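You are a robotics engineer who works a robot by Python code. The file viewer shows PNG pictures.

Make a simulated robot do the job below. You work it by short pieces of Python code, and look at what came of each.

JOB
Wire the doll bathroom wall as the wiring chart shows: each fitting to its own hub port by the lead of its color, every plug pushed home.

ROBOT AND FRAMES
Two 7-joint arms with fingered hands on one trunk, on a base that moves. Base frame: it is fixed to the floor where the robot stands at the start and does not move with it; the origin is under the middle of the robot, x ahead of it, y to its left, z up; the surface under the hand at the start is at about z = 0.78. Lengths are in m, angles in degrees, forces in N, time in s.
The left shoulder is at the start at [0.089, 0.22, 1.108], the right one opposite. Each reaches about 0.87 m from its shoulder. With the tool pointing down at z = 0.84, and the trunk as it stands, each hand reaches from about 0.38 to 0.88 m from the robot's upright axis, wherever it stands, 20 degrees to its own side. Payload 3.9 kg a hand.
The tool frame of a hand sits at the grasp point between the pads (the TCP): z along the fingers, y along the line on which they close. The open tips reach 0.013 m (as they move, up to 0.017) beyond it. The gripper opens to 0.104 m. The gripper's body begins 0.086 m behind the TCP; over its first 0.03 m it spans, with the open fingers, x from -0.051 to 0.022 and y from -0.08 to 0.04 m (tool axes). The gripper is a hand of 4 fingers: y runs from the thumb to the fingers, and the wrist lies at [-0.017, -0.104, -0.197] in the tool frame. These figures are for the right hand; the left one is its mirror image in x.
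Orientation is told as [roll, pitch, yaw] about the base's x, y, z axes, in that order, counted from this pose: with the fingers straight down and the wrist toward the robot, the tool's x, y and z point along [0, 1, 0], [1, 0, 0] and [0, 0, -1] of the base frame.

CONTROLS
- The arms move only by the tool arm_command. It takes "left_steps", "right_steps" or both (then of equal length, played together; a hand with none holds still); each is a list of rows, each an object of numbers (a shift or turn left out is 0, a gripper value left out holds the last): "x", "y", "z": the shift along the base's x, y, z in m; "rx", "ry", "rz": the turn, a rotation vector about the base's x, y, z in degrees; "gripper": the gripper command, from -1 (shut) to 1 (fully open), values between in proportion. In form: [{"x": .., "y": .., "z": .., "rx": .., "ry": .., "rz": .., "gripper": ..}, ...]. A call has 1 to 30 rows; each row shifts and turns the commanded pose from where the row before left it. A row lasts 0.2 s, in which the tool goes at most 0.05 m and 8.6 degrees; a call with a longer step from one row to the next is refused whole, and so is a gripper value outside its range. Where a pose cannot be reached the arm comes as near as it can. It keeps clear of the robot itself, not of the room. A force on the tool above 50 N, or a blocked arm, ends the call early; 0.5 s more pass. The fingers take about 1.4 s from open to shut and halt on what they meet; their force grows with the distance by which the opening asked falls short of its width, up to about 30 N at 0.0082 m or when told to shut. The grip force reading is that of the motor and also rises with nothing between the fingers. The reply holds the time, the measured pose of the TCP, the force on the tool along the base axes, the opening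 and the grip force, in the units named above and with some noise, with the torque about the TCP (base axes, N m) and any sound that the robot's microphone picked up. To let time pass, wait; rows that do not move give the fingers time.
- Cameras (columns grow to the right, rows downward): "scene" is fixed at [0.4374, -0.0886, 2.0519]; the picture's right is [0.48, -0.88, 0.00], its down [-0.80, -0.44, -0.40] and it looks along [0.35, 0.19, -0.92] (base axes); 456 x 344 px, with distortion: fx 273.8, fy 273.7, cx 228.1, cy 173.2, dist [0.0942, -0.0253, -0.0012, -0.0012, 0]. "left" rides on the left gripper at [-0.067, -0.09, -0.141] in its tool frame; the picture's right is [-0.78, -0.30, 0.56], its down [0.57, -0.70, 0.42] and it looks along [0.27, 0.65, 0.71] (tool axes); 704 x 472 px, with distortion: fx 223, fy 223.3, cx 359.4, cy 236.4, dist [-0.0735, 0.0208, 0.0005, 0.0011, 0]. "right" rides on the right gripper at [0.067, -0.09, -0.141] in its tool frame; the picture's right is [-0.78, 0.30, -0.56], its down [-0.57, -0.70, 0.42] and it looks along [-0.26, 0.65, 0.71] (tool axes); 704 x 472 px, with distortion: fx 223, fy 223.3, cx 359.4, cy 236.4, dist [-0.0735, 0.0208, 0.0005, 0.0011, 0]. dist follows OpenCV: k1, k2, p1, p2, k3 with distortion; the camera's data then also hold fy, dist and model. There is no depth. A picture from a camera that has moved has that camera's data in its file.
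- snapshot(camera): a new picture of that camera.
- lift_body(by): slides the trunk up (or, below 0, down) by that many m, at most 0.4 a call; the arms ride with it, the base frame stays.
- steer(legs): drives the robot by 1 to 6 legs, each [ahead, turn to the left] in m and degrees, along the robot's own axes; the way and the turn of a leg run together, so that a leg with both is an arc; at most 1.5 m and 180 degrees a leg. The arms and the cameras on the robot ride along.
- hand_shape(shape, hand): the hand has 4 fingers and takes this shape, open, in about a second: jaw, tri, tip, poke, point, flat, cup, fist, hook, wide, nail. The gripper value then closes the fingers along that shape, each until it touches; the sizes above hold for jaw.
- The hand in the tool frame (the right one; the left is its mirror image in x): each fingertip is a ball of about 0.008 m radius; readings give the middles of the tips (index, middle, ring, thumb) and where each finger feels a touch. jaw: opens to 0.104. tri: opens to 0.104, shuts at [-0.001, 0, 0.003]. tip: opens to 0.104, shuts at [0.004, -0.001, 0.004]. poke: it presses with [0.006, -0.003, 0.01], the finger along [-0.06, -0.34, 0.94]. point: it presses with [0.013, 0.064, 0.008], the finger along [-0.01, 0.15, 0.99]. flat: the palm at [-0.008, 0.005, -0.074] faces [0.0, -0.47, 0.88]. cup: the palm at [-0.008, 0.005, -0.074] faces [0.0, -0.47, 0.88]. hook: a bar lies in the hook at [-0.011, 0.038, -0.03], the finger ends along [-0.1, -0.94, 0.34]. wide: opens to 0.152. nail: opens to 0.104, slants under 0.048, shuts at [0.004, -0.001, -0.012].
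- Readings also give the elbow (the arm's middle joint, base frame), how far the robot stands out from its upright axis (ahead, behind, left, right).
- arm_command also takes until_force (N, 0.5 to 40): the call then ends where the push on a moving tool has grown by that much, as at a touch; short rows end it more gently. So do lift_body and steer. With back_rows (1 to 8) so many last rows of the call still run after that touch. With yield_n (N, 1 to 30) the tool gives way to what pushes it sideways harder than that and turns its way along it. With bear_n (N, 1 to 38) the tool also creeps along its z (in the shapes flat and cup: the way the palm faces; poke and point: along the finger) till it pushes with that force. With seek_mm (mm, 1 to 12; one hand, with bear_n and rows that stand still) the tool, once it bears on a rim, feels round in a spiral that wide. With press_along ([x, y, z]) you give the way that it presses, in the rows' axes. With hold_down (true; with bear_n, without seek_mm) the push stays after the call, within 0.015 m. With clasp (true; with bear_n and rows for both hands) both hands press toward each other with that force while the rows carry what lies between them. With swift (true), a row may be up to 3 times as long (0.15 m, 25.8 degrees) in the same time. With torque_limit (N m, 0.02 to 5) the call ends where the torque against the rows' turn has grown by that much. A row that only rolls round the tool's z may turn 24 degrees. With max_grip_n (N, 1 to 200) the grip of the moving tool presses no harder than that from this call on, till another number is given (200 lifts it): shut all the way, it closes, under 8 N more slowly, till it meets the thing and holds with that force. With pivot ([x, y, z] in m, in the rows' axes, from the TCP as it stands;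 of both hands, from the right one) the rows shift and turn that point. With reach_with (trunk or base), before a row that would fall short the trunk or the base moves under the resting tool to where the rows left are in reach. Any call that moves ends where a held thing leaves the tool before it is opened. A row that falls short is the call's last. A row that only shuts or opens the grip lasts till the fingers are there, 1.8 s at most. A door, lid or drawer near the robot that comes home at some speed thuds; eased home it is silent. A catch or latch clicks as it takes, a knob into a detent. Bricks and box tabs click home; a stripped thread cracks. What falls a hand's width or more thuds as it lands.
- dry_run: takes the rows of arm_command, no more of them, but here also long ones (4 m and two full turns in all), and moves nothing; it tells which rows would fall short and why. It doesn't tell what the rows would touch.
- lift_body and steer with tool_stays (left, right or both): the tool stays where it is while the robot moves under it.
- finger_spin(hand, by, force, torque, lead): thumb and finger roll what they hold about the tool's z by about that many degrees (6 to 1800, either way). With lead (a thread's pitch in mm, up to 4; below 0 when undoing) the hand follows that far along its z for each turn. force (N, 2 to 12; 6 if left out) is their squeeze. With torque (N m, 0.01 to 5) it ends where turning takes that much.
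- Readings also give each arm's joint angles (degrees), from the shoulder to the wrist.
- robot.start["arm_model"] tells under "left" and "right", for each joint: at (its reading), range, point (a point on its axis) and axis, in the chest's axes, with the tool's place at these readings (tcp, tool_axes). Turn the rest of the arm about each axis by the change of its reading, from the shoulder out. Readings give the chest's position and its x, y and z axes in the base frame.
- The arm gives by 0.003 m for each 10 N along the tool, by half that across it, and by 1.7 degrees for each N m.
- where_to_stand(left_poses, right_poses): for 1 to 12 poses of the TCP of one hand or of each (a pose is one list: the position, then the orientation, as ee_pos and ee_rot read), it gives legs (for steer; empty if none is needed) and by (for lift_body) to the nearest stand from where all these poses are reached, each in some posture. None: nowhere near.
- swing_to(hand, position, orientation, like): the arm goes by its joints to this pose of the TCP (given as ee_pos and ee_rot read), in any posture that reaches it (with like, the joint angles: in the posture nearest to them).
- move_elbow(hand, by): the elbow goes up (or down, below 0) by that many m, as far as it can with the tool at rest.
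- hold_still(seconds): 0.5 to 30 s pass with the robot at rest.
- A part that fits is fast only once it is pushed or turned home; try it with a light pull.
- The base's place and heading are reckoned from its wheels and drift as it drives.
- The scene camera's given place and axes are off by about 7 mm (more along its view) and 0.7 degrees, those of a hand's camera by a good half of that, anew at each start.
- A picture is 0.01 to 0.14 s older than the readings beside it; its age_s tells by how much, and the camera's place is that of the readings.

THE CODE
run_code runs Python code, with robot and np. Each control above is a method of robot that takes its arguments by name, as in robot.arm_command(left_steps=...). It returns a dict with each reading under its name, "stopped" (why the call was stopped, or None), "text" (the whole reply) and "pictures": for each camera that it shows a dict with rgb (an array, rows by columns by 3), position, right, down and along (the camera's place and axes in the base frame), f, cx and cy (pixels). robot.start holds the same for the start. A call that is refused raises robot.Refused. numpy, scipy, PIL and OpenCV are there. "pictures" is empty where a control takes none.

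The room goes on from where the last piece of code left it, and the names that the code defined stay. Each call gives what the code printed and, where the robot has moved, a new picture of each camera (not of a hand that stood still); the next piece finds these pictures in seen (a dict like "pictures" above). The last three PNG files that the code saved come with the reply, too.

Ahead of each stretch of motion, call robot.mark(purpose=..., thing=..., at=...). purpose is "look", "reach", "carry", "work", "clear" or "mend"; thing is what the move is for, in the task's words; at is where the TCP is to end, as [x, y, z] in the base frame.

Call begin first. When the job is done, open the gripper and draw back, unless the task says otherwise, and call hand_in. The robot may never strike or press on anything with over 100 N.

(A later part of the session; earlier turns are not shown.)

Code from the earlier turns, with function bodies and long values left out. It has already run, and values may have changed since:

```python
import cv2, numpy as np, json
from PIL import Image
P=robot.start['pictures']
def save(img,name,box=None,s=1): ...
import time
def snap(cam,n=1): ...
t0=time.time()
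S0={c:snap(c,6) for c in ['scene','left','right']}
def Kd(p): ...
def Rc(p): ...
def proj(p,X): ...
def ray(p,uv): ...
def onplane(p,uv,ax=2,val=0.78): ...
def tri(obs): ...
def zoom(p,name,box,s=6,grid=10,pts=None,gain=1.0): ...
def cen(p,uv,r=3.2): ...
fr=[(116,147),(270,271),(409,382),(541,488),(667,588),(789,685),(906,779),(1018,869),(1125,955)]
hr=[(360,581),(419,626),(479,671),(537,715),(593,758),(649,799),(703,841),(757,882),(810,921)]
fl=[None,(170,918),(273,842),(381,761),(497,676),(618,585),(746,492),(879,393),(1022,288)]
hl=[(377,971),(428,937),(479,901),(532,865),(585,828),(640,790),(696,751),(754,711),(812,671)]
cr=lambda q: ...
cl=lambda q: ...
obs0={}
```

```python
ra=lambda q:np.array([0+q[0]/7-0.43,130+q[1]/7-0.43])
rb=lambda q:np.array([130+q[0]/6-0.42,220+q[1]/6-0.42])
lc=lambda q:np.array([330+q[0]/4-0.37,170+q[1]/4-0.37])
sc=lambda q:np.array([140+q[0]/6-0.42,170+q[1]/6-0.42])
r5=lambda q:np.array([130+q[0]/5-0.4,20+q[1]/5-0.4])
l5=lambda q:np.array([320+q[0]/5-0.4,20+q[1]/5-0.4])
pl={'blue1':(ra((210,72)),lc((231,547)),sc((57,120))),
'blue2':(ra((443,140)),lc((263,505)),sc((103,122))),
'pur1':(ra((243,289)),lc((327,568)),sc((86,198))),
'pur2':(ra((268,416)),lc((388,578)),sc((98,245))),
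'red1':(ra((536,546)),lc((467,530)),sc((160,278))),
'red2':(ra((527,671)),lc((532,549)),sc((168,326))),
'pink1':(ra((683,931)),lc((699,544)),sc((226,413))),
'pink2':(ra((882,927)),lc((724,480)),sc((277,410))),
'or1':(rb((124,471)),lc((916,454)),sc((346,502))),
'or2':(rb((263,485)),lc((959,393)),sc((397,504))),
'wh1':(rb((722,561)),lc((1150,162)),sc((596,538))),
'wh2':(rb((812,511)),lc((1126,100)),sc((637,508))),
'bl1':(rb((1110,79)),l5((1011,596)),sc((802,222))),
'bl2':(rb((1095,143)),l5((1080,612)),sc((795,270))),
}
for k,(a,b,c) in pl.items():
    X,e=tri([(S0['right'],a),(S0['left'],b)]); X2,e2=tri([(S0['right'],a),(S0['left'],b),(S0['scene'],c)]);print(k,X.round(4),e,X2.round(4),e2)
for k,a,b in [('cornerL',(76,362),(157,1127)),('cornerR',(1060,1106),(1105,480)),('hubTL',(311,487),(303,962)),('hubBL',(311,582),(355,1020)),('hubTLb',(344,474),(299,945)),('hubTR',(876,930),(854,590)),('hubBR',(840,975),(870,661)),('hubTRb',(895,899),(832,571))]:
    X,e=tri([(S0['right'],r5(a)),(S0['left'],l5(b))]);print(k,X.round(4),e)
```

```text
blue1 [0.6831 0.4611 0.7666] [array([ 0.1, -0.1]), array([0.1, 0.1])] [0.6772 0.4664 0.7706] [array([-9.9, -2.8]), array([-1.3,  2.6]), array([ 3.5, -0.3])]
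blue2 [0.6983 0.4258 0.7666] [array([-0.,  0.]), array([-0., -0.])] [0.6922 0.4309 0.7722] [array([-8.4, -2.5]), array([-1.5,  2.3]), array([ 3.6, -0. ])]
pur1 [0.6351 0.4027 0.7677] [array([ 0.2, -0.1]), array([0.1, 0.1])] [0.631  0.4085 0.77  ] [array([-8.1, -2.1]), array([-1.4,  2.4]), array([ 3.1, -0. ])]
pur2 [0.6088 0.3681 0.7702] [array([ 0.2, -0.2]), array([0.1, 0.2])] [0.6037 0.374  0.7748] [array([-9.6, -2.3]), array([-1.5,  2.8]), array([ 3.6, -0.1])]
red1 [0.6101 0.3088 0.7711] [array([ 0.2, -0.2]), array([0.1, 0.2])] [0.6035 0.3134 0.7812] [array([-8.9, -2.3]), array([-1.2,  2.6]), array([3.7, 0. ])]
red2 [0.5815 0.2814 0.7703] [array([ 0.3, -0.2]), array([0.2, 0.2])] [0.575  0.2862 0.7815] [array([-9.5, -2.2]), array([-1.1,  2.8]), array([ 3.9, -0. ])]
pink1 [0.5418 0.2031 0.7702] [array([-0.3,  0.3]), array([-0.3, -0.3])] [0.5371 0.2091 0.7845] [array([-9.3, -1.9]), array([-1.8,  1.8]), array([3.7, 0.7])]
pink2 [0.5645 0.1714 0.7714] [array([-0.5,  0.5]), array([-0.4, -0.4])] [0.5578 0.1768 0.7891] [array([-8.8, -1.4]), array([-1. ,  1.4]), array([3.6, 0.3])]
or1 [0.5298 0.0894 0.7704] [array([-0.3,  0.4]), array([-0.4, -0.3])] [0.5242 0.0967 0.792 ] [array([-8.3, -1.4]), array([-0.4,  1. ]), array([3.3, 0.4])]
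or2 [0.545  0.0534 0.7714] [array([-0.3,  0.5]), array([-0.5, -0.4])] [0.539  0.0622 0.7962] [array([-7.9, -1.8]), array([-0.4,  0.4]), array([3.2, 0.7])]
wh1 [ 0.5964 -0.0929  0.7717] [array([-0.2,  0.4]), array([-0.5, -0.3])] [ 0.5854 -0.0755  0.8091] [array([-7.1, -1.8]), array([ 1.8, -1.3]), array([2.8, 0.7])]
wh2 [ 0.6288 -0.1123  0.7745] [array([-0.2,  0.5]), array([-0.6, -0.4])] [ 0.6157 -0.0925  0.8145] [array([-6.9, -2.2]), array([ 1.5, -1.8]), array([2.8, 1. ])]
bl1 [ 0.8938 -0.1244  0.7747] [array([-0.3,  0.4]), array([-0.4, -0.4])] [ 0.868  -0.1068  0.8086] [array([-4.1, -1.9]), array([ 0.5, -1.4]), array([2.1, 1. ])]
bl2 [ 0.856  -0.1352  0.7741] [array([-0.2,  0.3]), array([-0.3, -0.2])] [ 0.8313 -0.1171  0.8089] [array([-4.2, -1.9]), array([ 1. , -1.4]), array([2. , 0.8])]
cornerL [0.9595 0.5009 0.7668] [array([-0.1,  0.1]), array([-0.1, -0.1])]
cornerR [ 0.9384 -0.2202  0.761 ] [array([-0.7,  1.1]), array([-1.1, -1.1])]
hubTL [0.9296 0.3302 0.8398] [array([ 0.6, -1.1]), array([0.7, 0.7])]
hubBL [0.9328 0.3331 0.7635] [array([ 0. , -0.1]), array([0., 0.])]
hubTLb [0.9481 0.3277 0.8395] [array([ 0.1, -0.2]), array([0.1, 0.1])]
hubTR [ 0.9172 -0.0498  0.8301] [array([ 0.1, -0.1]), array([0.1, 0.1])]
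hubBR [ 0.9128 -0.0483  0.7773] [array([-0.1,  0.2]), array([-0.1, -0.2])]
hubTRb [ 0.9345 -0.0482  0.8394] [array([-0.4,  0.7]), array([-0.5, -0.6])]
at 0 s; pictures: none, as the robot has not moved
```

```python
from scipy.spatial.transform import Rotation as Rot
from scipy.optimize import least_squares
def ortho(p,z=0.776,xr=(0.42,1.02),yr=(-0.75,0.6),res=0.001,name=None,grid=0.05,gain=1.0):
    xs=np.arange(xr[1],xr[0],-res);ys=np.arange(yr[1],yr[0],-res)
    Y,X=np.meshgrid(ys,xs)
    W=np.stack([X.ravel(),Y.ravel(),np.full(X.size,z)],1)
    uv=proj(p,W).astype(np.float32)
    c=(W-np.array(p['position']))@Rc(p)
    bad=(c[:,2]<0.01)|(np.hypot(c[:,0],c[:,1])/np.maximum(c[:,2],1e-6)>2.3)
    uv[bad]=-100
    im=cv2.remap(p['rgb'],uv[:,0].reshape(X.shape),uv[:,1].reshape(X.shape),cv2.INTER_CUBIC)
    if gain!=1: im=np.clip(255*(im/255.)**(1/gain),0,255).astype(np.uint8)
    if grid:
        for x in np.arange(np.ceil(xr[0]/grid)*grid,xr[1],grid):
            v=int(round((xr[1]-x)/res)); cv2.line(im,(0,v),(10,v),(255,255,0),1); cv2.putText(im,'%.2f'%x,(12,v+4),0,0.38,(255,255,0),1)
            for y in np.arange(np.ceil(yr[0]/grid)*grid,yr[1],grid):
                u=int(round((yr[1]-y)/res)); cv2.drawMarker(im,(u,v),(255,255,0),cv2.MARKER_CROSS,3,1)
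        for y in np.arange(np.ceil(yr[0]/grid)*grid,yr[1],grid):
            u=int(round((yr[1]-y)/res)); cv2.line(im,(u,0),(u,10),(255,255,0),1); cv2.putText(im,'%.2f'%y,(u-14,22),0,0.38,(255,255,0),1)
    if name: Image.fromarray(im).save(name)
    return im
ortho(S0['right'],z=0.771,name='a.png',yr=(-0.45,0.6),res=0.0008)
ortho(S0['scene'],z=0.785,name='b.png')
AM=robot.start['arm_model']
def rotm(ax,ang):
    x,y,z=ax;c=np.cos(ang);s=np.sin(ang);C=1-c
    return np.array([[c+x*x*C,x*y*C-z*s,x*z*C+y*s],[y*x*C+z*s,c+y*y*C,y*z*C-x*s],[z*x*C-y*s,z*y*C+x*s,c+z*z*C]])
ARM={}
for h in AM:
    m=AM[h]; ax=np.array(m['axis']);ax/=np.linalg.norm(ax,axis=1,keepdims=True)
    T=np.array(m['tool_axes']).T;u,s,vt=np.linalg.svd(T)
    ARM[h]=dict(at=np.array(m['at']),rng=np.array(m['range']),pt=np.array(m['point']),ax=ax,tcp=np.array(m['tcp']),R=u@vt)
def fk(h,q,chest=np.array([0,0,1.0978])):
    m=ARM[h];R=np.eye(3);t=np.array(chest,float).copy();pts=[];axs=[]
    for i in range(7):
        pts.append(R@m['pt'][i]+t);axs.append(R@m['ax'][i])
        Ri=rotm(m['ax'][i],np.radians(q[i]-m['at'][i]))
        t=t+R@(m['pt'][i]-Ri@m['pt'][i]);R=R@Ri
    return R@m['tcp']+t,R@m['R'],np.array(pts),np.array(axs)
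R0=np.array([[0,1,0],[1,0,0],[0,0,-1.]]).T
def rpy2R(r): return Rot.from_euler('xyz',r,degrees=True).as_matrix()@R0
def R2rpy(R): return Rot.from_matrix(R@R0.T).as_euler('xyz',degrees=True)
for h in ['left','right']:
    p,R,pts,axs=fk(h,robot.start[h+'_joint angles']);print(p,R2rpy(R)); print(((pts-p)@R).round(3)); print((axs@R).round(3))
```

```text
[0.52364907 0.3047324  1.21670758] [0.07585891 0.01440437 0.07141373]
[[-0.151 -0.454  0.119]
 [-0.085 -0.435  0.108]
 [-0.009 -0.393  0.105]
 [ 0.157 -0.278  0.077]
 [ 0.112 -0.219 -0.009]
 [ 0.017 -0.104 -0.197]
 [ 0.017 -0.071 -0.153]]
[[-0.956 -0.001  0.294]
 [-0.267  0.427 -0.864]
 [-0.872 -0.488  0.028]
 [-0.355  0.673  0.649]
 [ 0.611 -0.358  0.706]
 [-0.758 -0.521  0.392]
 [ 0.    -0.602 -0.799]]
[ 0.55875032 -0.11979966  1.21797246] [0.00901696 0.00461137 0.07301221]
[[-0.033 -0.489  0.12 ]
 [-0.096 -0.469  0.098]
 [-0.151 -0.406  0.075]
 [-0.257 -0.247  0.001]
 [-0.21  -0.178 -0.074]
 [-0.017 -0.104 -0.197]
 [-0.017 -0.071 -0.153]]
[[-0.955 -0.001 -0.296]
 [-0.294  0.104  0.95 ]
 [-0.63   0.726 -0.275]
 [-0.336 -0.574 -0.747]
 [ 0.629  0.453 -0.632]
 [ 0.763 -0.517  0.389]
 [-0.     0.602  0.799]]
at 0 s; pictures: a.png, b.png
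```

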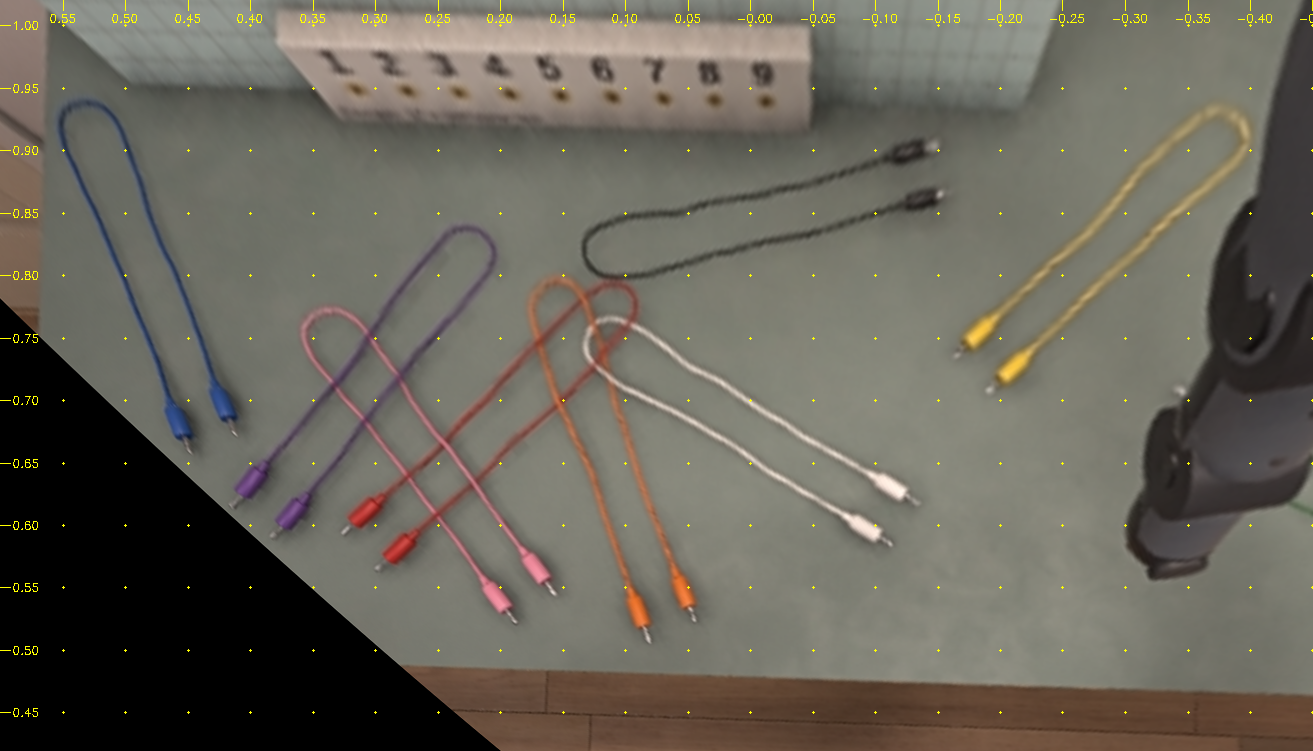

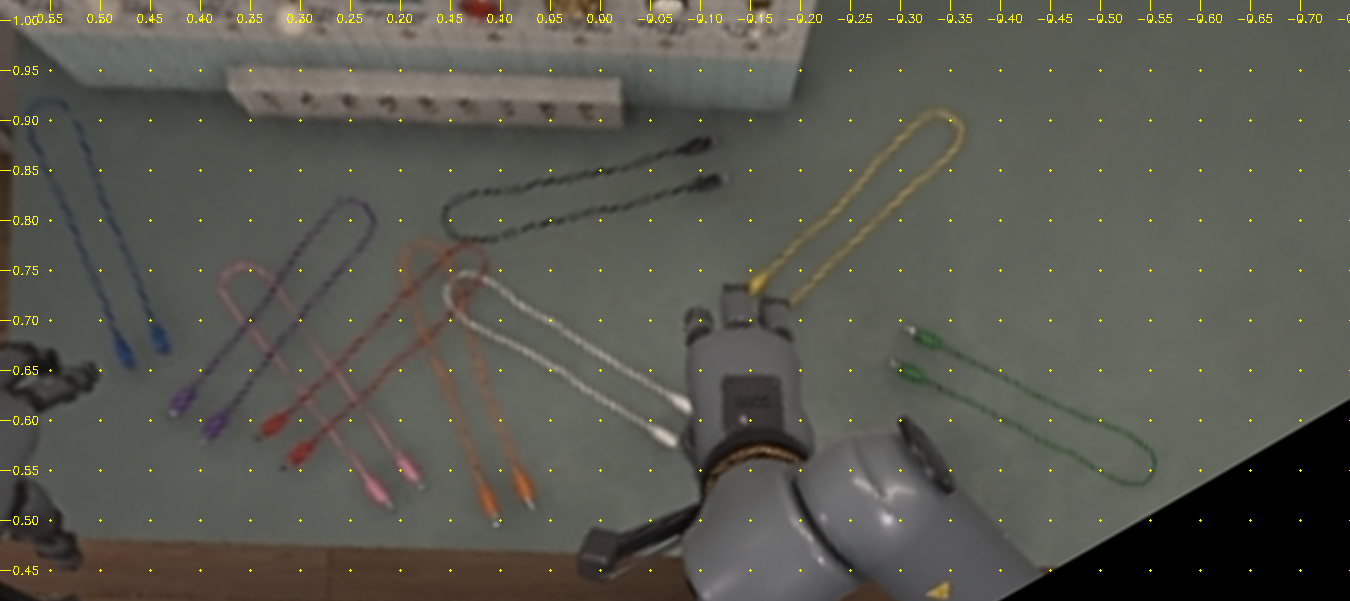

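```python
def toolR(h,heading,a,roll=0,fwd='index',pitch=0):
    # plug axis d (heading, pitch up), tool leaned back by a about the pinch axis, rolled about d (positive: top of hand leans to the right)
    hd=np.radians(heading);pt=np.radians(pitch)
    d=np.array([np.cos(hd)*np.cos(pt),np.sin(hd)*np.cos(pt),np.sin(pt)]);u=np.array([0,0,1.]);u=u-d*(u@d);u/=np.linalg.norm(u)
    u=rotm(d,np.radians(roll))@u
    a=np.radians(a);s=(1 if h=='right' else -1)*(1 if fwd=='index' else -1)
    x=s*(np.cos(a)*d+np.sin(a)*u);z=np.sin(a)*d-np.cos(a)*u
    return np.array([x,np.cross(z,x),z]).T
def ik(h,p,R,q0,chest=np.array([0,0,1.0978]),iters=60,null=0.3):
    m=ARM[h];q=np.array(q0,float);lo,hi=m['rng'].T;mid=(lo+hi)/2;half=(hi-lo)/2
    for it in range(iters):
        pp,RR,pts,axs=fk(h,q,chest)
        e=np.r_[p-pp,0.25*Rot.from_matrix(R@RR.T).as_rotvec()]
        J=np.vstack([np.cross(axs,pp-pts).T,0.25*axs.T])
        Ji=J.T@np.linalg.inv(J@J.T+1e-4*np.eye(6))
        x=(q-mid)/half
        g=-null*x**5*(1 if it<iters-8 else 0)
        dq=Ji@e+(np.eye(7)-Ji@J)@g
        n=np.abs(dq).max()
        if n>0.3:dq*=0.3/n
        q=np.clip(q+np.degrees(dq),lo,hi)
    pp,RR,pts,axs=fk(h,q,chest)
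    err=np.linalg.norm(np.r_[p-pp,0.25*Rot.from_matrix(R@RR.T).as_rotvec()])
    return q,err,np.minimum(q-lo,hi-q).min(),pts
rng=np.random.default_rng(0)
def iksols(h,p,R,chest=np.array([0,0,1.0978]),n=10):
    lo,hi=ARM[h]['rng'].T;out=[]
    for i in range(n):
        q0=np.array([60,50,-10,70,0,0,0.])+rng.normal(size=7)*[25,25,40,20,90,70,100]
        q,e,mg,pts=ik(h,np.array(p),R,np.clip(q0,lo,hi),chest,iters=45)
        if e<0.002 and not any(np.abs(q-o[0]).max()<35 for o in out): out.append((q,mg,pts[3]))
    return sorted(out,key=lambda o:-o[1])
tests={'purple':([0.63,0.39,0.785],140),'pink':([0.55,0.19,0.785],-148),'orange':([0.53,0.08,0.785],-163),'blue':([0.69,0.44,0.785],-160),'white':([0.61,-0.09,0.785],-120),'black':([0.87,-0.12,0.785],-76),'yellow':([0.73,-0.19,0.785],136),'green':([0.67,-0.32,0.785],62),
'h1':([0.895,0.3,0.81],0),'h9':([0.885,-0.01,0.81],0),'f0':([0.92,0.45,0.93],0),'f8':([0.9,-0.16,0.93],0)}
t0=time.time()
for k,(p,hd) in tests.items():
    for h in ['left','right']:
        s=iksols(h,p,toolR(h,hd,40),n=8)
        print(k,h,[(o[0].round().astype(int).tolist(),int(o[1]),o[2].round(2).tolist()) for o in s[:3]])
print(time.time()-t0)
```

```text
purple left []
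purple right []
pink left [([48, 53, -61, 54, -47, 78, 128], 37, [0.28, 0.41, 1.0]), ([37, 44, -26, 74, 105, -87, -26], 27, [0.26, 0.39, 0.95]), ([90, -3, 136, 75, 109, 108, 77], 6, [0.37, 0.15, 1.07])]
pink right []
orange left [([69, 45, -95, 57, -25, 72, 120], 43, [0.34, 0.35, 1.05]), ([54, 42, -52, 73, 119, -80, -30], 35, [0.32, 0.36, 1.0]), ([43, 25, -23, 49, -91, 97, 133], 18, [0.3, 0.3, 0.93])]
orange right []
blue left []
blue right []
white left [([61, 35, -69, 83, 89, -32, 30], 58, [0.34, 0.32, 1.0]), ([39, 15, -33, 81, 62, -58, 21], 38, [0.28, 0.26, 0.9]), ([86, 36, -116, 76, 25, 15, 122], 30, [0.37, 0.29, 1.1])]
white right []
black left []
black right []
yellow left []
yellow right []
green left []
green right [([30, 72, -52, 96, 37, -22, 99], 48, [0.19, -0.48, 1.02]), ([17, 14, 12, 93, 28, -62, 35], 37, [0.19, -0.29, 0.84]), ([42, 76, -63, 78, -84, 14, -135], 37, [0.21, -0.48, 1.06])]
h1 left []
h1 right []
h9 left []
h9 right []
f0 left []
f0 right []
f8 left []
f8 right []
5.753066778182983
at 0 s; pictures: none, as the robot has not moved
```

```python
def rotb(ax,ang):
    K=np.array([[0,-ax[2],ax[1]],[ax[2],0,-ax[0]],[-ax[1],ax[0],0]])
    return np.eye(3)+np.sin(ang)[:,None,None]*K+(1-np.cos(ang))[:,None,None]*(K@K)
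def fkb(h,Q):
    m=ARM[h];N=len(Q);R=np.tile(np.eye(3),(N,1,1));t=np.zeros((N,3));pts=np.zeros((N,7,3));axs=np.zeros((N,7,3))
    for i in range(7):
        pts[:,i]=R@m['pt'][i]+t;axs[:,i]=R@m['ax'][i]
        Ri=rotb(m['ax'][i],np.radians(Q[:,i]-m['at'][i]))
        t=t+np.einsum('nij,nj->ni',R,m['pt'][i]-Ri@m['pt'][i]);R=R@Ri
    return R@m['tcp']+t,R@m['R'],pts,axs
def ikb(h,Pc,Rg,Q0,iters=50,null=0.3):
    # poses in the chest's frame
    m=ARM[h];Q=np.array(Q0,float);lo,hi=m['rng'].T;mid=(lo+hi)/2;half=(hi-lo)/2
    for it in range(iters+1):
        pp,RR,pts,axs=fkb(h,Q)
        e=np.c_[Pc-pp,0.25*Rot.from_matrix(Rg@RR.transpose(0,2,1)).as_rotvec()]
        if it==iters:break
        J=np.concatenate([np.cross(axs,pp[:,None]-pts),0.25*axs],2).transpose(0,2,1)
        Ji=J.transpose(0,2,1)@np.linalg.inv(J@J.transpose(0,2,1)+1e-4*np.eye(6))
        g=-null*((Q-mid)/half)**5*(it<iters-8)
        dq=np.einsum('nij,nj->ni',Ji,e)+g-np.einsum('nij,nj->ni',Ji@J,g)
        n=np.abs(dq).max(1,keepdims=True);dq*=np.minimum(1,0.3/np.maximum(n,1e-9))
        Q=np.clip(Q+np.degrees(dq),lo,hi)
    return Q,np.linalg.norm(e,axis=1),np.minimum(Q-lo,hi-Q).min(1),pts
def tochest(p,R,stand):
    bx,by,bh,cz=stand;Rz=rotm([0,0,1],np.radians(bh))
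    return Rz.T@(np.array(p)-[bx,by,cz]),Rz.T@R
def batch(h,items,n=8):
    # items: (p,R,stand); best margin each
    PR=[tochest(*i) for i in items];Pc=np.repeat(np.array([a for a,b in PR]),n,0);Rg=np.repeat(np.array([b for a,b in PR]),n,0)
    lo,hi=ARM[h]['rng'].T
    Q0=np.clip(np.array([50,45,-20,70,0,0,0.])+rng.normal(size=(len(Pc),7))*[25,25,40,20,90,70,100],lo,hi)
    Q,e,mg,pts=ikb(h,Pc,Rg,Q0)
    sc_=np.where(e<0.002,mg,-1).reshape(-1,n);j=sc_.argmax(1)
    return sc_.max(1),Q.reshape(-1,n,7)[np.arange(len(j)),j],pts.reshape(-1,n,7,3)[np.arange(len(j)),j]
for z in [0.1,0.2,0.3]: print(z,onplane(S0['scene'],[(170,310),(213,330)],2,z).round(3))
print(tri([(S0['right'],(100,415)),(S0['left'],(600,420))]))
t0=time.time()
for fwd in ['index','ring']:
  for a in [30,45]:
    for bx,cz in [(0,0.98),(0.12,1.1),(0.12,0.98),(0.22,1.1),(0.22,0.98)]:
        line=''
        for h in ['left','right']:
            s,Q,_=batch(h,[(p,toolR(h,hd,a,fwd=fwd),(bx,0,0,cz)) for k,(p,hd) in tests.items()])
            line+=' | '+h[0]+' '+' '.join('%3d'%v for v in s)
        print(fwd,a,bx,cz,line)
print(list(tests),time.time()-t0)
```

```text
0.1 [[ 0.194  0.193  0.1  ]
 [ 0.229 -0.098  0.1  ]]
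0.2 [[ 0.207  0.178  0.2  ]
 [ 0.24  -0.097  0.2  ]]
0.3 [[ 0.219  0.164  0.3  ]
 [ 0.25  -0.097  0.3  ]]
(array([ 0.17647548,  0.1288924 , -0.17814879]), [array([-4.3,  4.7]), array([-3.8, -4.4])])
index 30 0 0.98  | l  -1  44  41  -1  50  -1  -1  -1  -1  -1  -1  -1 | r  -1  -1  19  -1  -1  -1  -1  51  -1  -1  -1  -1
index 30 0.12 1.1  | l   2  45  41  -1  34  27  -1  -1  41  -1  39  -1 | r  -1   6  46  -1   8  -1  48  38  -1  -1  -1  34
index 30 0.12 0.98  | l  -1  36  32  -1  35  41  -1  -1  40  -1  31  -1 | r  11  21  42  -1   5  -1  38  17  -1  17  -1  28
index 30 0.22 1.1  | l  13  25  26  20  16  37  -1  -1  40  28  44  -1 | r  14  28  44  -1  19  -1  45  22  -1   5  -1  29
index 30 0.22 0.98  | l   9  20   6  15   6  43  -1  -1  31  23  37  -1 | r  21  36  33  -1  17  -1  33  16  -1  24  -1  23
index 45 0 0.98  | l  -1  37  36  -1  53  -1  -1  -1  -1  -1  -1  -1 | r  -1  -1  -1  -1  -1  -1  -1  41  -1  -1  -1  -1
index 45 0.12 1.1  | l  -1  52  48  -1  35  32  -1  -1  35  -1  46  -1 | r  -1  -1  31  -1  -1  -1  36  42  -1   9  -1  23
index 45 0.12 0.98  | l  -1  42  32  -1  25  49  -1  -1  40  19  46  -1 | r   5  -1  30  -1  -1  -1  39  17  -1  28  -1  34
index 45 0.22 1.1  | l   5  38  35  -1  34  37  -1  -1  25  29  34  -1 | r  17  16  39  -1  12  -1  45  28  -1  30  -1  31
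index 45 0.22 0.98  | l   4  26  23  -1  24  47  -1  -1  32   7  37  -1 | r  24  26  41  -1   8  -1  37  19  -1  27  -1  26
ring 30 0 0.98  | l  26   3  -1  -1  -1  -1  -1  -1  -1  -1  -1  -1 | r  -1  -1  -1  -1  20  -1  -1  -1  -1  -1  -1  -1
ring 30 0.12 1.1  | l  27  14   9  17   8  -1  -1  -1  25  46  -1  -1 | r  -1  -1   8  -1  26  38  -1  20  -1  47  -1  54
ring 30 0.12 0.98  | l  12   6  12  10   0  -1  -1  -1  32  53  -1  -1 | r  -1  -1   7  -1  25  43  -1  16  -1  55  -1  43
ring 30 0.22 1.1  | l  22  18  21  13  26  -1  -1  -1  59  61  29  44 | r  -1  -1  16  -1  17  33  10  32  -1  63  -1  61
ring 30 0.22 0.98  | l  12  10  15  11  23  -1  -1   3  57  55  22  49 | r  -1   2  15  -1  10  31   6  22  -1  56  -1  51
ring 45 0 0.98  | l  19  -1  -1  -1  -1  -1  -1  -1  -1  -1  -1  -1 | r  -1  -1  -1  -1  14  -1  -1  -1  -1  -1  -1  -1
ring 45 0.12 1.1  | l  20  11  12  -1   1  -1  -1  -1  56  53  -1  31 | r  -1  -1  -1  -1   1  44  -1  21  -1  48  -1  66
ring 45 0.12 0.98  | l  12   3   6  -1   5  -1  -1  -1  48  63  -1  34 | r  -1  -1  -1  -1  17  37  -1  18  -1  63  -1  63
ring 45 0.22 1.1  | l  16  -1  16   8  23  -1  -1  -1  70  51  47  50 | r  -1  -1   5  -1  20  31   0  31   9  59  -1  59
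ring 45 0.22 0.98  | l  10  12  10  20  23  -1  -1  -1  59  47  43  52 | r  -1  -1   4  -1  20  27  -1  24  21  51  -1  59
['purple', 'pink', 'orange', 'blue', 'white', 'black', 'yellow', 'green', 'h1', 'h9', 'f0', 'f8'] 5.5063018798828125
at 0 s; pictures: none, as the robot has not moved
```

```python
robot.mark(purpose='reach',thing='lead plugs',at=[0.5245,0.304,1.215])
r=robot.hand_shape(shape='tip',hand='left'); print(r['text'])
r=robot.hand_shape(shape='tip',hand='right'); print(r['text'])
```

```text
t: 0.9
left_ee_pos: [0.5244, 0.304, 1.2151]
left_ee_rot: [0.0, -0.1, 0.0]
left_ft_force: [0.2, -0.4, -0.3]
left_wrist_torque: [-0.01, 0.02, 0.0]
left_opening: 0.0981
left_grip_force: 0.1
left_shape: tip
left_fingertips: [[-0.0123, 0.0582, 0.003], [0.0111, -0.0031, -0.0416], [0.0304, -0.0083, -0.049], [0.0007, -0.0602, 0.0009]]
left_joint angles: [64.7, 74.6, -10.3, 109.8, 80.0, -110.4, 40.7]
left_elbow: [0.2477, 0.4633, 1.1409]
right_ee_pos: [0.5594, -0.1202, 1.2165]
right_ee_rot: [0.0, 0.0, 0.0]
right_ft_force: [-0.7, 0.2, 0.0]
right_wrist_torque: [-0.02, 0.0, 0.05]
right_opening: 0.1035
right_grip_force: 0.1
right_shape: jaw
right_fingertips: [[0.0118, 0.0591, 0.0039], [-0.0103, 0.0602, 0.0037], [-0.0346, 0.0593, 0.0008], [-0.0006, -0.0603, 0.0002]]
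right_joint angles: [96.0, 60.2, -42.1, 83.9, -104.5, 103.4, -139.7]
right_elbow: [0.3125, -0.3798, 1.2147]
trunk travel left (down, up): [-0.55, 0.39]
robot x, y, heading: [-0.0027, 0.0021, 0.1]
stands out: [0.637, 0.235, 0.541, 0.456]
chest position: [0.0003, 0.0, 1.0978]
chest axes: [[1.0, 0.0, -0.0001], [0.0, 1.0, 0.0], [0.0001, 0.0, 1.0]]
t: 1.8
left_ee_pos: [0.5244, 0.304, 1.2151]
left_ee_rot: [0.0, -0.1, 0.0]
left_ft_force: [0.3, 0.3, 1.1]
left_wrist_torque: [-0.02, -0.01, -0.02]
left_opening: 0.0978
left_grip_force: 0.0
left_shape: tip
left_fingertips: [[-0.0123, 0.0582, 0.003], [0.0114, -0.0023, -0.0445], [0.0295, -0.0072, -0.0538], [0.0007, -0.0602, 0.0009]]
left_joint angles: [64.7, 74.6, -10.3, 109.8, 80.0, -110.4, 40.7]
left_elbow: [0.2477, 0.4633, 1.1409]
right_ee_pos: [0.5594, -0.1203, 1.2165]
right_ee_rot: [0.0, 0.0, 0.0]
right_ft_force: [0.4, 0.0, -0.5]
right_wrist_torque: [-0.06, 0.02, -0.01]
right_opening: 0.0985
right_grip_force: 0.1
right_shape: tip
right_fingertips: [[0.0118, 0.0581, 0.0038], [-0.0115, -0.0027, -0.0423], [-0.0299, -0.0071, -0.0515], [-0.0006, -0.0603, 0.0002]]
right_joint angles: [96.0, 60.2, -42.1, 83.9, -104.5, 103.4, -139.7]
right_elbow: [0.3125, -0.3798, 1.2147]
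trunk travel left (down, up): [-0.55, 0.39]
robot x, y, heading: [-0.0027, 0.0021, 0.1]
stands out: [0.627, 0.235, 0.541, 0.456]
chest position: [0.0003, 0.0, 1.0978]
chest axes: [[1.0, 0.0, -0.0001], [0.0, 1.0, -0.0001], [0.0001, 0.0001, 1.0]]
at 2 s; pictures: scene, right, left
```

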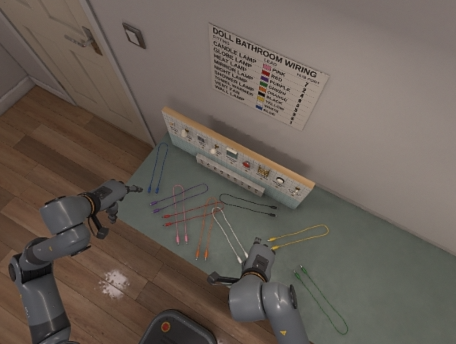

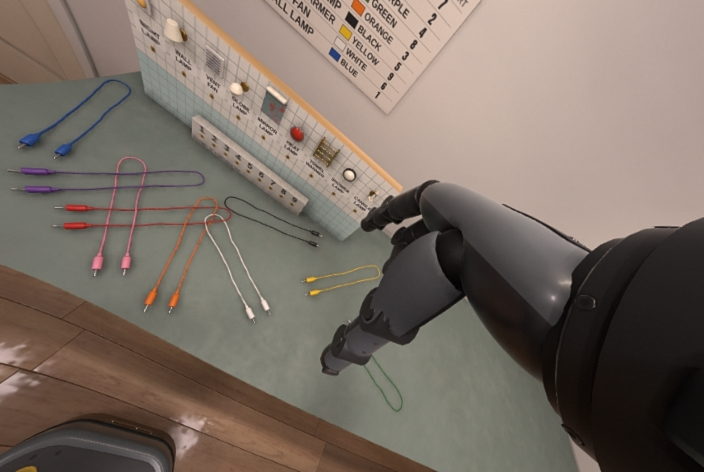

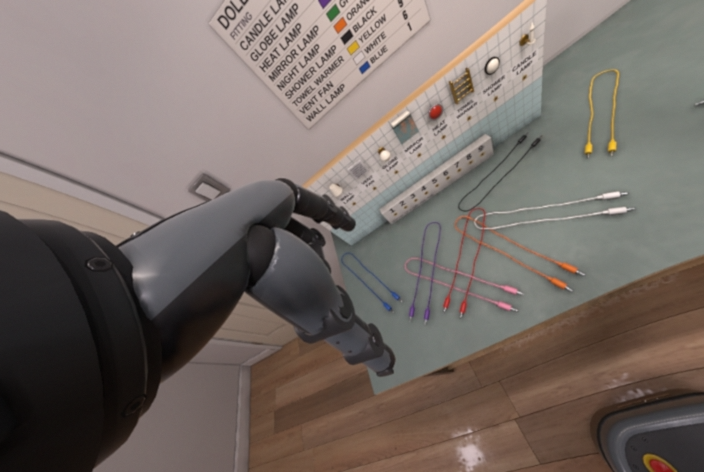

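```python
PL={'blue':([0.68,0.44],-160),'purple':([0.615,0.385],140),'red':([0.59,0.295],138),'pink':([0.55,0.19],-148),'orange':([0.53,0.08],-162),'white':([0.605,-0.09],-120),'black':([0.86,-0.115],-76),'yellow':([0.73,-0.18],136),'green':([0.67,-0.33],62)}
port={'pink':7,'red':2,'purple':4,'green':8,'orange':3,'black':5,'yellow':9,'white':6,'blue':1}
fit={'orange':0,'blue':1,'white':2,'red':3,'green':4,'purple':5,'yellow':6,'black':7,'pink':8}
H=lambda i:np.array([0.89+(5-i)*0.0013,0.143+(5-i)*0.038,0.81]);F=lambda i:np.array([0.91+(4-i)*0.0026,0.143+(4-i)*0.076,0.93])
def table(stand,a=33):
    out={}
    for h in ['left','right']:
        it=[]
        for k,(p,hd) in PL.items():
            it+=[(p+[0.785],toolR(h,hd,a),stand),(H(port[k]),toolR(h,-2,a),stand)]+[(F(fit[k]),toolR(h,-2,a,roll=ro),stand) for ro in (-25,0,25)]
        s,Q,pts=batch(h,it,n=10);s=s.reshape(9,5)
        out[h]=np.c_[s[:,:2],s[:,2:].max(1)]
    return out
print(' '*30,'   '.join('%-9s'%k for k in PL))
for stand in [(0.15,0,0,1.1),(0.19,0,0,1.03),(0.19,0,0,1.1),(0.19,0,0,1.18),(0.19,0,20,1.1),(0.19,0,-20,1.1),(0.19,0.14,0,1.1),(0.19,0.14,0,1.2),(0.19,0.25,0,1.1),(0.19,0.25,0,1.2)]:
    o=table(stand)
    for h in o: print('%-26s'%str(stand),h[0],' | '.join('%2d %2d %2d '%tuple(v) for v in o[h]))
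```

```text
blue        purple      red         pink        orange      white       black       yellow      green    
(0.15, 0, 0, 1.1)          l -1 42 50  |  7 41 44  | 13 42 47  | 39 36 -1  | 40 42 48  | 36 38 49  | 40 40 15  | -1 12 37  | -1 26 45 
(0.15, 0, 0, 1.1)          r -1 -1 -1  | 11 -1  6  | 35 -1 -1  | 15 -1 44  | 48 -1 -1  | 12 -1 -1  | -1 -1 41  | 47 12 37  | 35 -1 -1 
(0.19, 0, 0, 1.03)         l 13 24 42  |  6 35 37  | 13 38 42  | 30 31 11  | 25 36 50  | 28 14 46  | 44 33 33  | -1 28 34  | -1 29 30 
(0.19, 0, 0, 1.03)         r -1 -1 -1  | 22 -1 33  | 41 -1 -1  | 28  6 36  | 44 -1 -1  | 15 -1 -1  | -1 -1 36  | 40 26 35  | 11 25 10 
(0.19, 0, 0, 1.1)          l 13 38 53  | 11 38 41  | 16 41 47  | 34 34  9  | 32 40 55  | 34 17 50  | 41 36 35  | -1 27 39  | -1 33 32 
(0.19, 0, 0, 1.1)          r -1 -1 -1  | 16 -1 36  | 31 -1 -1  | 22 -1 43  | 47 -1 -1  | 18 -1 -1  | -1 -1 40  | 49 28 41  | 29 18  7 
(0.19, 0, 0, 1.18)         l -1 37 54  | 15 40 21  | 20 38 51  | 43 34  5  | 42 38 53  | 37 18 53  | 31 17 12  | -1 17 27  | -1 27 50 
(0.19, 0, 0, 1.18)         r -1 -1 -1  |  6 -1 32  | 31 -1 -1  | 13 -1 46  | 47 -1 -1  | 18 -1 -1  | -1 -1 46  | 53 17 44  | 34 -1 -1 
(0.19, 0, 20, 1.1)         l -1 25 39  |  2 25 24  |  9 35 40  | 46  0 -1  | 35 30 45  | 34  9 39  | 14 18 -1  | -1 -1  7  | -1 -1 36 
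(0.19, 0, 20, 1.1)         r -1 -1 -1  | 47 -1 34  | 51 -1 26  | 48 10 40  | 42 -1 -1  | 23 24 -1  |  3 23 36  | 48 26 38  | 17 25 32 
(0.19, 0, -20, 1.1)        l 20 32 41  | 17 22 36  | 20 33 39  | 20 29 35  | 19 35 50  | 18 30 45  | 46 31 36  | -1 28 36  | -1 29 36 
(0.19, 0, -20, 1.1)        r -1 -1 -1  | -1 -1 -1  | 10 -1 -1  | -1 -1 40  | 25 -1 -1  |  5 -1 -1  | -1 -1 27  | 46 -1  8  | 39 -1 -1 
(0.19, 0.14, 0, 1.1)       l 36 38 44  | 17 16 37  | 19 36 30  | 27  6 -1  | 32 34 48  | 38 20 44  | 18 29 -1  | -1 -1 10  | -1 -1 39 
(0.19, 0.14, 0, 1.1)       r -1 -1 -1  | 45  9 39  | 32 -1 14  | 38 32 47  | 31 -1 -1  | 15 31 -1  | -1 24 45  | 49 34 41  | 30 33 39 
(0.19, 0.14, 0, 1.2)       l 36 38 54  | 20 12 31  | 25 39 47  | 38 -1 -1  | 35 33 57  | 41 -1 52  | -1 11 -1  | -1 -1  6  | -1 -1 46 
(0.19, 0.14, 0, 1.2)       r -1 -1 -1  | 37 -1 47  | 42 -1 24  | 39 18 56  | 47 -1 -1  | 19 19 -1  | -1  3 52  | 44 37 48  | 47 38 43 
(0.19, 0.25, 0, 1.1)       l 48 13 42  | 21  6 -1  | 25 29 39  | 27 -1 -1  | 33 20 47  | 27 -1 42  | -1 -1 -1  | -1 -1 -1  | -1 -1 25 
(0.19, 0.25, 0, 1.1)       r -1  8  9  | 33 32 45  | 20 22 42  | 36 36 49  | 36 31 -1  | 12 35 38  | -1 17 38  | 26 39 44  | 50 37 18 
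(0.19, 0.25, 0, 1.2)       l 50 26 50  | 23 -1 -1  | 29  7 39  | 31 -1 -1  | 40 -1 53  | 19 -1 49  | -1 -1 -1  | -1 -1 -1  | -1 -1 10 
(0.19, 0.25, 0, 1.2)       r -1 -1  4  | 43 29 50  | 38 -1 46  | 36 37 57  | 41 13 -1  | 17 38 34  | -1 36 55  | -1 38 53  | 62 39 47
at 2 s; pictures: none, as the robot has not moved
```

```python
from scipy.spatial.transform import Slerp
last=dict(r)
def pose(h,r=None):
    r=r or last
    return np.array(r[h+'_ee_pos']),rpy2R(r[h+'_ee_rot'])
def rows_from(poses,p0,R0_):
    rows=[]
    for w in poses:
        p,R=w[0],w[1]
        d=np.array(p)-p0;rv=Rot.from_matrix(R@R0_.T).as_rotvec(degrees=True)
        row=dict(x=float(d[0]),y=float(d[1]),z=float(d[2]),rx=float(rv[0]),ry=float(rv[1]),rz=float(rv[2]))
        if len(w)>2 and w[2] is not None: row['gripper']=float(w[2])
        rows.append(row);p0=np.array(p);R0_=R
    return rows
def seg(h,A,B,n):
    # A,B = (pos, heading, a, roll)
    out=[]
    for t in np.linspace(0,1,n+1)[1:]:
        out.append(((1-t)*np.array(A[0])+t*np.array(B[0]),toolR(h,*[(1-t)*A[i]+t*B[i] for i in (1,2,3)])))
    return out
def dry(h,poses,shift=(0,0,0)):
    p0,R0_=pose(h)
    r=robot.dry_run(**{h+'_steps':rows_from([(np.array(w[0])-shift,w[1]) for w in poses],p0,R0_)})
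    return r
sh=np.array([0.19,0.05,0])
p0,_=pose('left')
A=(p0+sh,-90,0,0)
print(np.abs(toolR('left',-90,0)-pose('left')[1]).max())
B=([0.615,0.385,0.88],-220,33,0);B2=([0.615,0.385,0.785],-220,33,0);C=(H(4)+[-0.06,0,0.05],-2,33,0);C2=(H(4),-2,33,0)
r1=dry('left',seg('left',A,B,6)+seg('left',B,B2,1)+seg('left',B2,B,1)+seg('left',B,C,8)+seg('left',C,C2,1),sh);print(r1)
for k,(p,hd) in PL.items():
  for h in ['left','right']:
    s=iksols(h,np.array(p+[0.785])-sh,toolR(h,hd,33),n=14)
    print(k,h,[(o[0].round().astype(int).tolist(),int(o[1]),(o[2]+sh).round(2).tolist()) for o in s[:3]])
for k,h,p in [('h1','left',H(1)),('h4','left',H(4)),('h7','left',H(7)),('f0','left',F(0)),('f5','left',F(5)),('h8','right',H(8)),('f8','right',F(8))]:
    s=iksols(h,p-sh,toolR(h,-2,33),n=14)
    print(k,h,[(o[0].round().astype(int).tolist(),int(o[1]),(o[2]+sh).round(2).tolist()) for o in s[:3]])
```

```text
0.0017453283658983088
{'stopped': None, 'text': 'every row is in reach\nleft fingertips at the last pose, as now bent (base frame): [[0.714, 0.189, 0.815], [0.667, 0.13, 0.843], [0.646, 0.127, 0.84], [0.699, 0.072, 0.81]]', 'every row is in reach': '', 'left fingertips at the last pose, as now bent (base frame)': [[0.714, 0.189, 0.815], [0.667, 0.13, 0.843], [0.646, 0.127, 0.84], [0.699, 0.072, 0.81]], 'pictures': {}}
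blue left [([42, 63, -52, 42, -55, 100, 101], 15, [0.43, 0.5, 1.02]), ([38, 63, -33, 63, 118, -100, -57], 15, [0.42, 0.51, 1.02]), ([84, 21, 134, 65, 87, 112, 52], 2, [0.56, 0.32, 1.08])]
blue right []
purple left [([72, 65, -102, 67, -54, 102, 69], 13, [0.48, 0.48, 1.1]), ([96, -8, 130, 85, 57, 103, 4], 11, [0.55, 0.17, 1.1])]
purple right [([77, 5, -88, 79, 70, -27, 56], 28, [0.55, -0.1, 1.03]), ([101, 2, -117, 76, 50, 2, 107], 24, [0.55, -0.06, 1.13]), ([120, -13, -129, 57, -134, -19, -40], 9, [0.49, 0.03, 1.18])]
red left [([72, 61, -98, 78, -53, 96, 82], 18, [0.49, 0.46, 1.09]), ([66, 63, -80, 97, 125, -98, -76], 16, [0.48, 0.47, 1.08]), ([108, -18, 142, 96, 58, 99, 9], 4, [0.52, 0.1, 1.13])]
red right [([56, 20, -75, 102, 51, -42, 55], 42, [0.52, -0.2, 0.95]), ([117, 7, -124, 82, -119, -11, -70], 23, [0.53, -0.06, 1.21]), ([69, 22, -81, 82, -94, 30, -151], 20, [0.55, -0.19, 1.01])]
pink left [([55, 88, -92, 115, -35, 38, 125], 29, [0.38, 0.54, 1.11]), ([0, 57, -14, 129, 94, -72, -9], 14, [0.29, 0.51, 0.93]), ([-66, 147, 21, 119, 27, 34, 79], 0, [0.43, 0.46, 1.22])]
pink right [([73, 10, -85, 55, -52, 83, 118], 32, [0.55, -0.13, 1.01]), ([50, 0, -47, 76, 88, -104, -35], 11, [0.5, -0.12, 0.92]), ([116, -8, -135, 57, -154, -74, -83], 10, [0.51, 0.0, 1.17])]
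orange left [([14, 43, -32, 128, 84, -78, -4], 16, [0.36, 0.45, 0.89]), ([118, 39, -142, 110, -141, -35, -91], 4, [0.53, 0.32, 1.26])]
orange right [([85, 40, -110, 90, -28, 58, 113], 36, [0.56, -0.26, 1.11]), ([52, 37, -61, 106, 109, -79, -27], 35, [0.51, -0.29, 0.97]), ([122, 11, -140, 88, -148, -59, -92], 6, [0.53, -0.08, 1.24])]
white left [([78, 42, -91, 105, -125, 25, -100], 38, [0.55, 0.38, 1.09]), ([23, 24, -56, 119, 29, -60, 54], 25, [0.4, 0.36, 0.85]), ([60, 43, -89, 119, 25, -36, 95], 24, [0.51, 0.41, 1.01])]
white right [([83, 40, -108, 72, -49, 97, 78], 18, [0.55, -0.26, 1.1]), ([77, 43, -86, 90, 125, -100, -78], 14, [0.55, -0.28, 1.08])]
black left [([89, 16, -97, 57, -123, 35, -69], 39, [0.57, 0.24, 1.1]), ([50, 5, -56, 68, 10, -55, 97], 27, [0.5, 0.24, 0.92])]
black right []
yellow left []
yellow right [([29, 59, -27, 90, 108, -70, -19], 44, [0.4, -0.4, 0.98]), ([40, 67, -57, 71, -47, 62, 133], 38, [0.42, -0.41, 1.02]), ([103, 55, -145, 74, -156, -54, -72], 2, [0.52, -0.31, 1.2])]
green left []
green right [([-10, 110, -28, 109, -102, 1, -111], 35, [0.28, -0.45, 1.18]), ([-31, 79, 8, 107, -101, 23, -136], 34, [0.21, -0.46, 1.05]), ([29, 110, -66, 111, -114, 2, -99], 32, [0.29, -0.45, 1.18])]
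h1 left [([89, 47, -104, 73, -123, 74, -24], 40, [0.55, 0.38, 1.14]), ([33, -1, -7, 74, -39, -85, 113], 22, [0.44, 0.25, 0.87]), ([32, -9, 15, 89, 133, 81, -92], 14, [0.43, 0.22, 0.87])]
h4 left [([93, 30, -106, 64, -117, 79, -20], 35, [0.57, 0.3, 1.14]), ([38, -7, -17, 65, -39, -91, 124], 16, [0.46, 0.21, 0.89]), ([36, -12, 3, 82, 129, 89, -80], 10, [0.44, 0.19, 0.88])]
h7 left [([94, 11, -104, 45, -113, 83, -22], 31, [0.56, 0.2, 1.11]), ([50, -16, -22, 47, -37, -94, 136], 7, [0.47, 0.15, 0.93]), ([47, -17, -4, 65, 129, 94, -66], 5, [0.47, 0.16, 0.92])]
f0 left [([93, 68, -98, 71, -119, 68, -48], 45, [0.49, 0.46, 1.18]), ([45, 10, 11, 73, -31, -85, 92], 29, [0.5, 0.29, 0.92]), ([56, 61, -55, 86, 32, -86, 136], 29, [0.47, 0.48, 1.05])]
f5 left [([106, 15, -105, 45, -104, 87, -30], 27, [0.56, 0.21, 1.18]), ([63, -16, -13, 48, -38, -101, 127], 6, [0.5, 0.14, 0.98]), ([60, -18, 5, 66, 126, 101, -76], 4, [0.5, 0.14, 0.97])]
h8 right [([94, 8, -106, 41, -109, 85, -21], 30, [0.56, -0.09, 1.11]), ([53, -11, -32, 46, -25, -99, 143], 11, [0.49, -0.06, 0.94]), ([49, -18, -2, 62, 127, 96, -62], 5, [0.47, -0.05, 0.93])]
f8 right [([47, -7, -1, 73, -46, -97, 107], 15, [0.49, -0.1, 0.92]), ([46, -12, 16, 91, 125, 95, -96], 10, [0.48, -0.09, 0.91]), ([64, 41, -60, 88, 28, -108, 150], 7, [0.53, -0.29, 1.03])]
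at 2 s; pictures: scene
```

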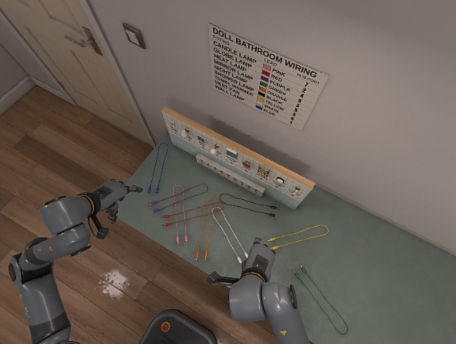

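```python
VIEWS=[]
def addview(cam,p,rd,stand,obs):
    VIEWS.append(dict(cam=cam,p=p,rd={k:v for k,v in rd.items() if k!='pictures'},stand=stand,obs=obs))
for c in ['left','right']:
    addview(c,S0[c],robot.start,0,{k:v[c] for k,v in obs0.items() if c in v})
robot.mark(purpose='reach',thing='leads and doll bathroom wall',at=[0.715,0.304,1.215])
last=robot.steer(legs=[[0.195,0]]); print(last['text'])
```

```text
t: 3.8
left_ee_pos: [0.7204, 0.3052, 1.2142]
left_ee_rot: [0.0, 0.0, 0.0]
left_ft_force: [-0.3, 0.6, 0.2]
left_wrist_torque: [0.01, 0.03, -0.02]
left_opening: 0.0978
left_grip_force: 0.0
left_shape: tip
left_fingertips: [[-0.0123, 0.0582, 0.003], [0.0114, -0.0023, -0.0445], [0.0295, -0.0072, -0.0538], [0.0007, -0.0602, 0.0009]]
left_joint angles: [64.7, 74.6, -10.3, 109.7, 80.0, -110.4, 40.7]
left_elbow: [0.4424, 0.4629, 1.1391]
right_ee_pos: [0.7562, -0.1203, 1.2159]
right_ee_rot: [0.0, 0.1, 0.0]
right_ft_force: [0.7, 0.4, 0.4]
right_wrist_torque: [0.01, 0.01, 0.03]
right_opening: 0.0981
right_grip_force: 0.3
right_shape: tip
right_fingertips: [[0.0118, 0.0581, 0.0038], [-0.0112, -0.0033, -0.0447], [-0.0293, -0.0076, -0.0536], [-0.0006, -0.0603, 0.0002]]
right_joint angles: [96.0, 60.2, -42.1, 83.9, -104.5, 103.4, -139.7]
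right_elbow: [0.5099, -0.3776, 1.2168]
trunk travel left (down, up): [-0.55, 0.39]
robot x, y, heading: [0.1966, -0.0004, 0.0]
stands out: [0.628, 0.235, 0.541, 0.456]
chest position: [0.1952, -0.0003, 1.0985]
chest axes: [[1.0, 0.0, -0.0015], [0.0, 1.0, -0.0001], [0.0015, 0.0001, 1.0]]
at 4 s; pictures: scene, right, left
```

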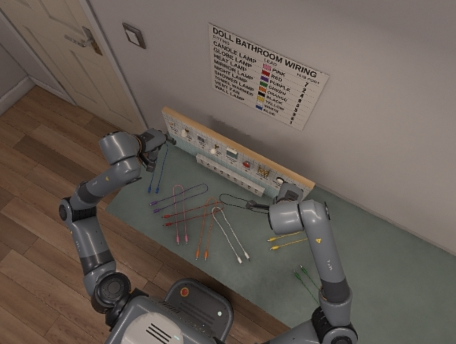

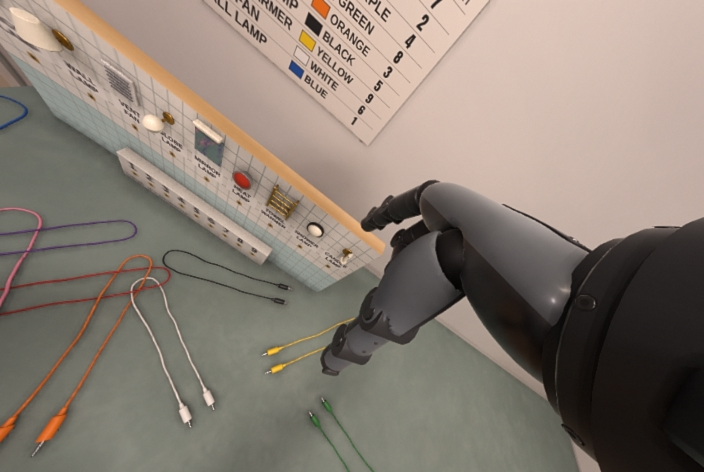

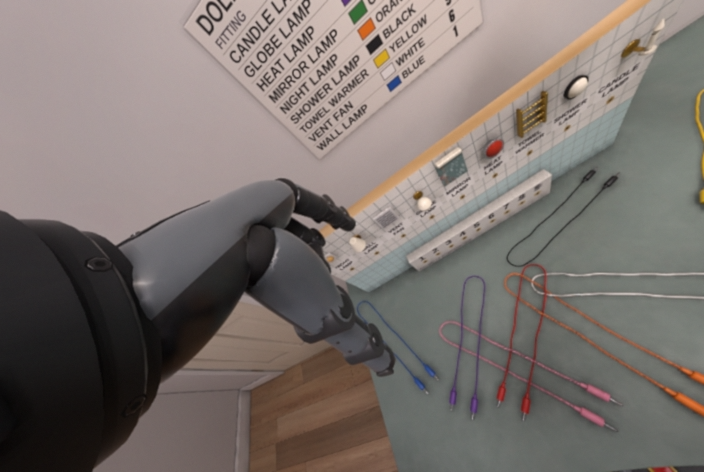

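```python
S1={c:snap(c,4) for c in ['left','right']}
# parameters: wall x,y,yaw, fitting pitch, fitting z, hub out, hub pitch, hub z, hub y off ; cams ; stand0 offset
W0=np.array([0.93,0.143,-1.9,0.076,0.93,0.022,0.038,0.81,0.0])
def sock(k,W=None):
    W=WM if W is None else W
    yaw=np.radians(W[2]);n=np.array([np.cos(yaw),np.sin(yaw),0]);t=np.array([-np.sin(yaw),np.cos(yaw),0]);c=np.array([W[0],W[1],0]);i=int(k[1])
    if k[0]=='f': return c+t*(4-i)*W[3]+[0,0,W[4]]
    return c-n*W[5]+t*((5-i)*W[6]+W[8])+[0,0,W[7]]
def adj(p,d,so=None):
    q=dict(p);R=Rc(p);pos=np.array(p['position'])+R@d[:3];R=R@Rot.from_rotvec(d[3:6]).as_matrix()
    if so is not None:
        Rs=Rot.from_rotvec(so[3:6]).as_matrix();c=np.array([0.1,0,0]);pos=c+Rs@(pos-c)+so[:3];R=Rs@R
    q['position']=pos;q['right'],q['down'],q['along']=R.T;return q
WM=W0.copy();CAM={'left':np.zeros(6),'right':np.zeros(6),'scene':np.zeros(6)}
cam=lambda c,p:adj(p,CAM[c])
keys=['f%d'%i for i in range(9)]+['h%d'%i for i in range(1,10)]
WM=np.array([0.9435,0.1408,-1.9,0.078,0.9215,0.022,0.039,0.798,0.0])
for c,n in [('left','a.png'),('right','b.png')]:
    uv=proj(S1[c],[sock(k) for k in keys]);x0,y0=np.maximum(uv.min(0)-15,0);x1,y1=uv.max(0)+15
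    zoom(S1[c],n,(x0,y0,x1,y1),4,pts=uv)
```

```text
at 4 s; pictures: a.png, b.png
```

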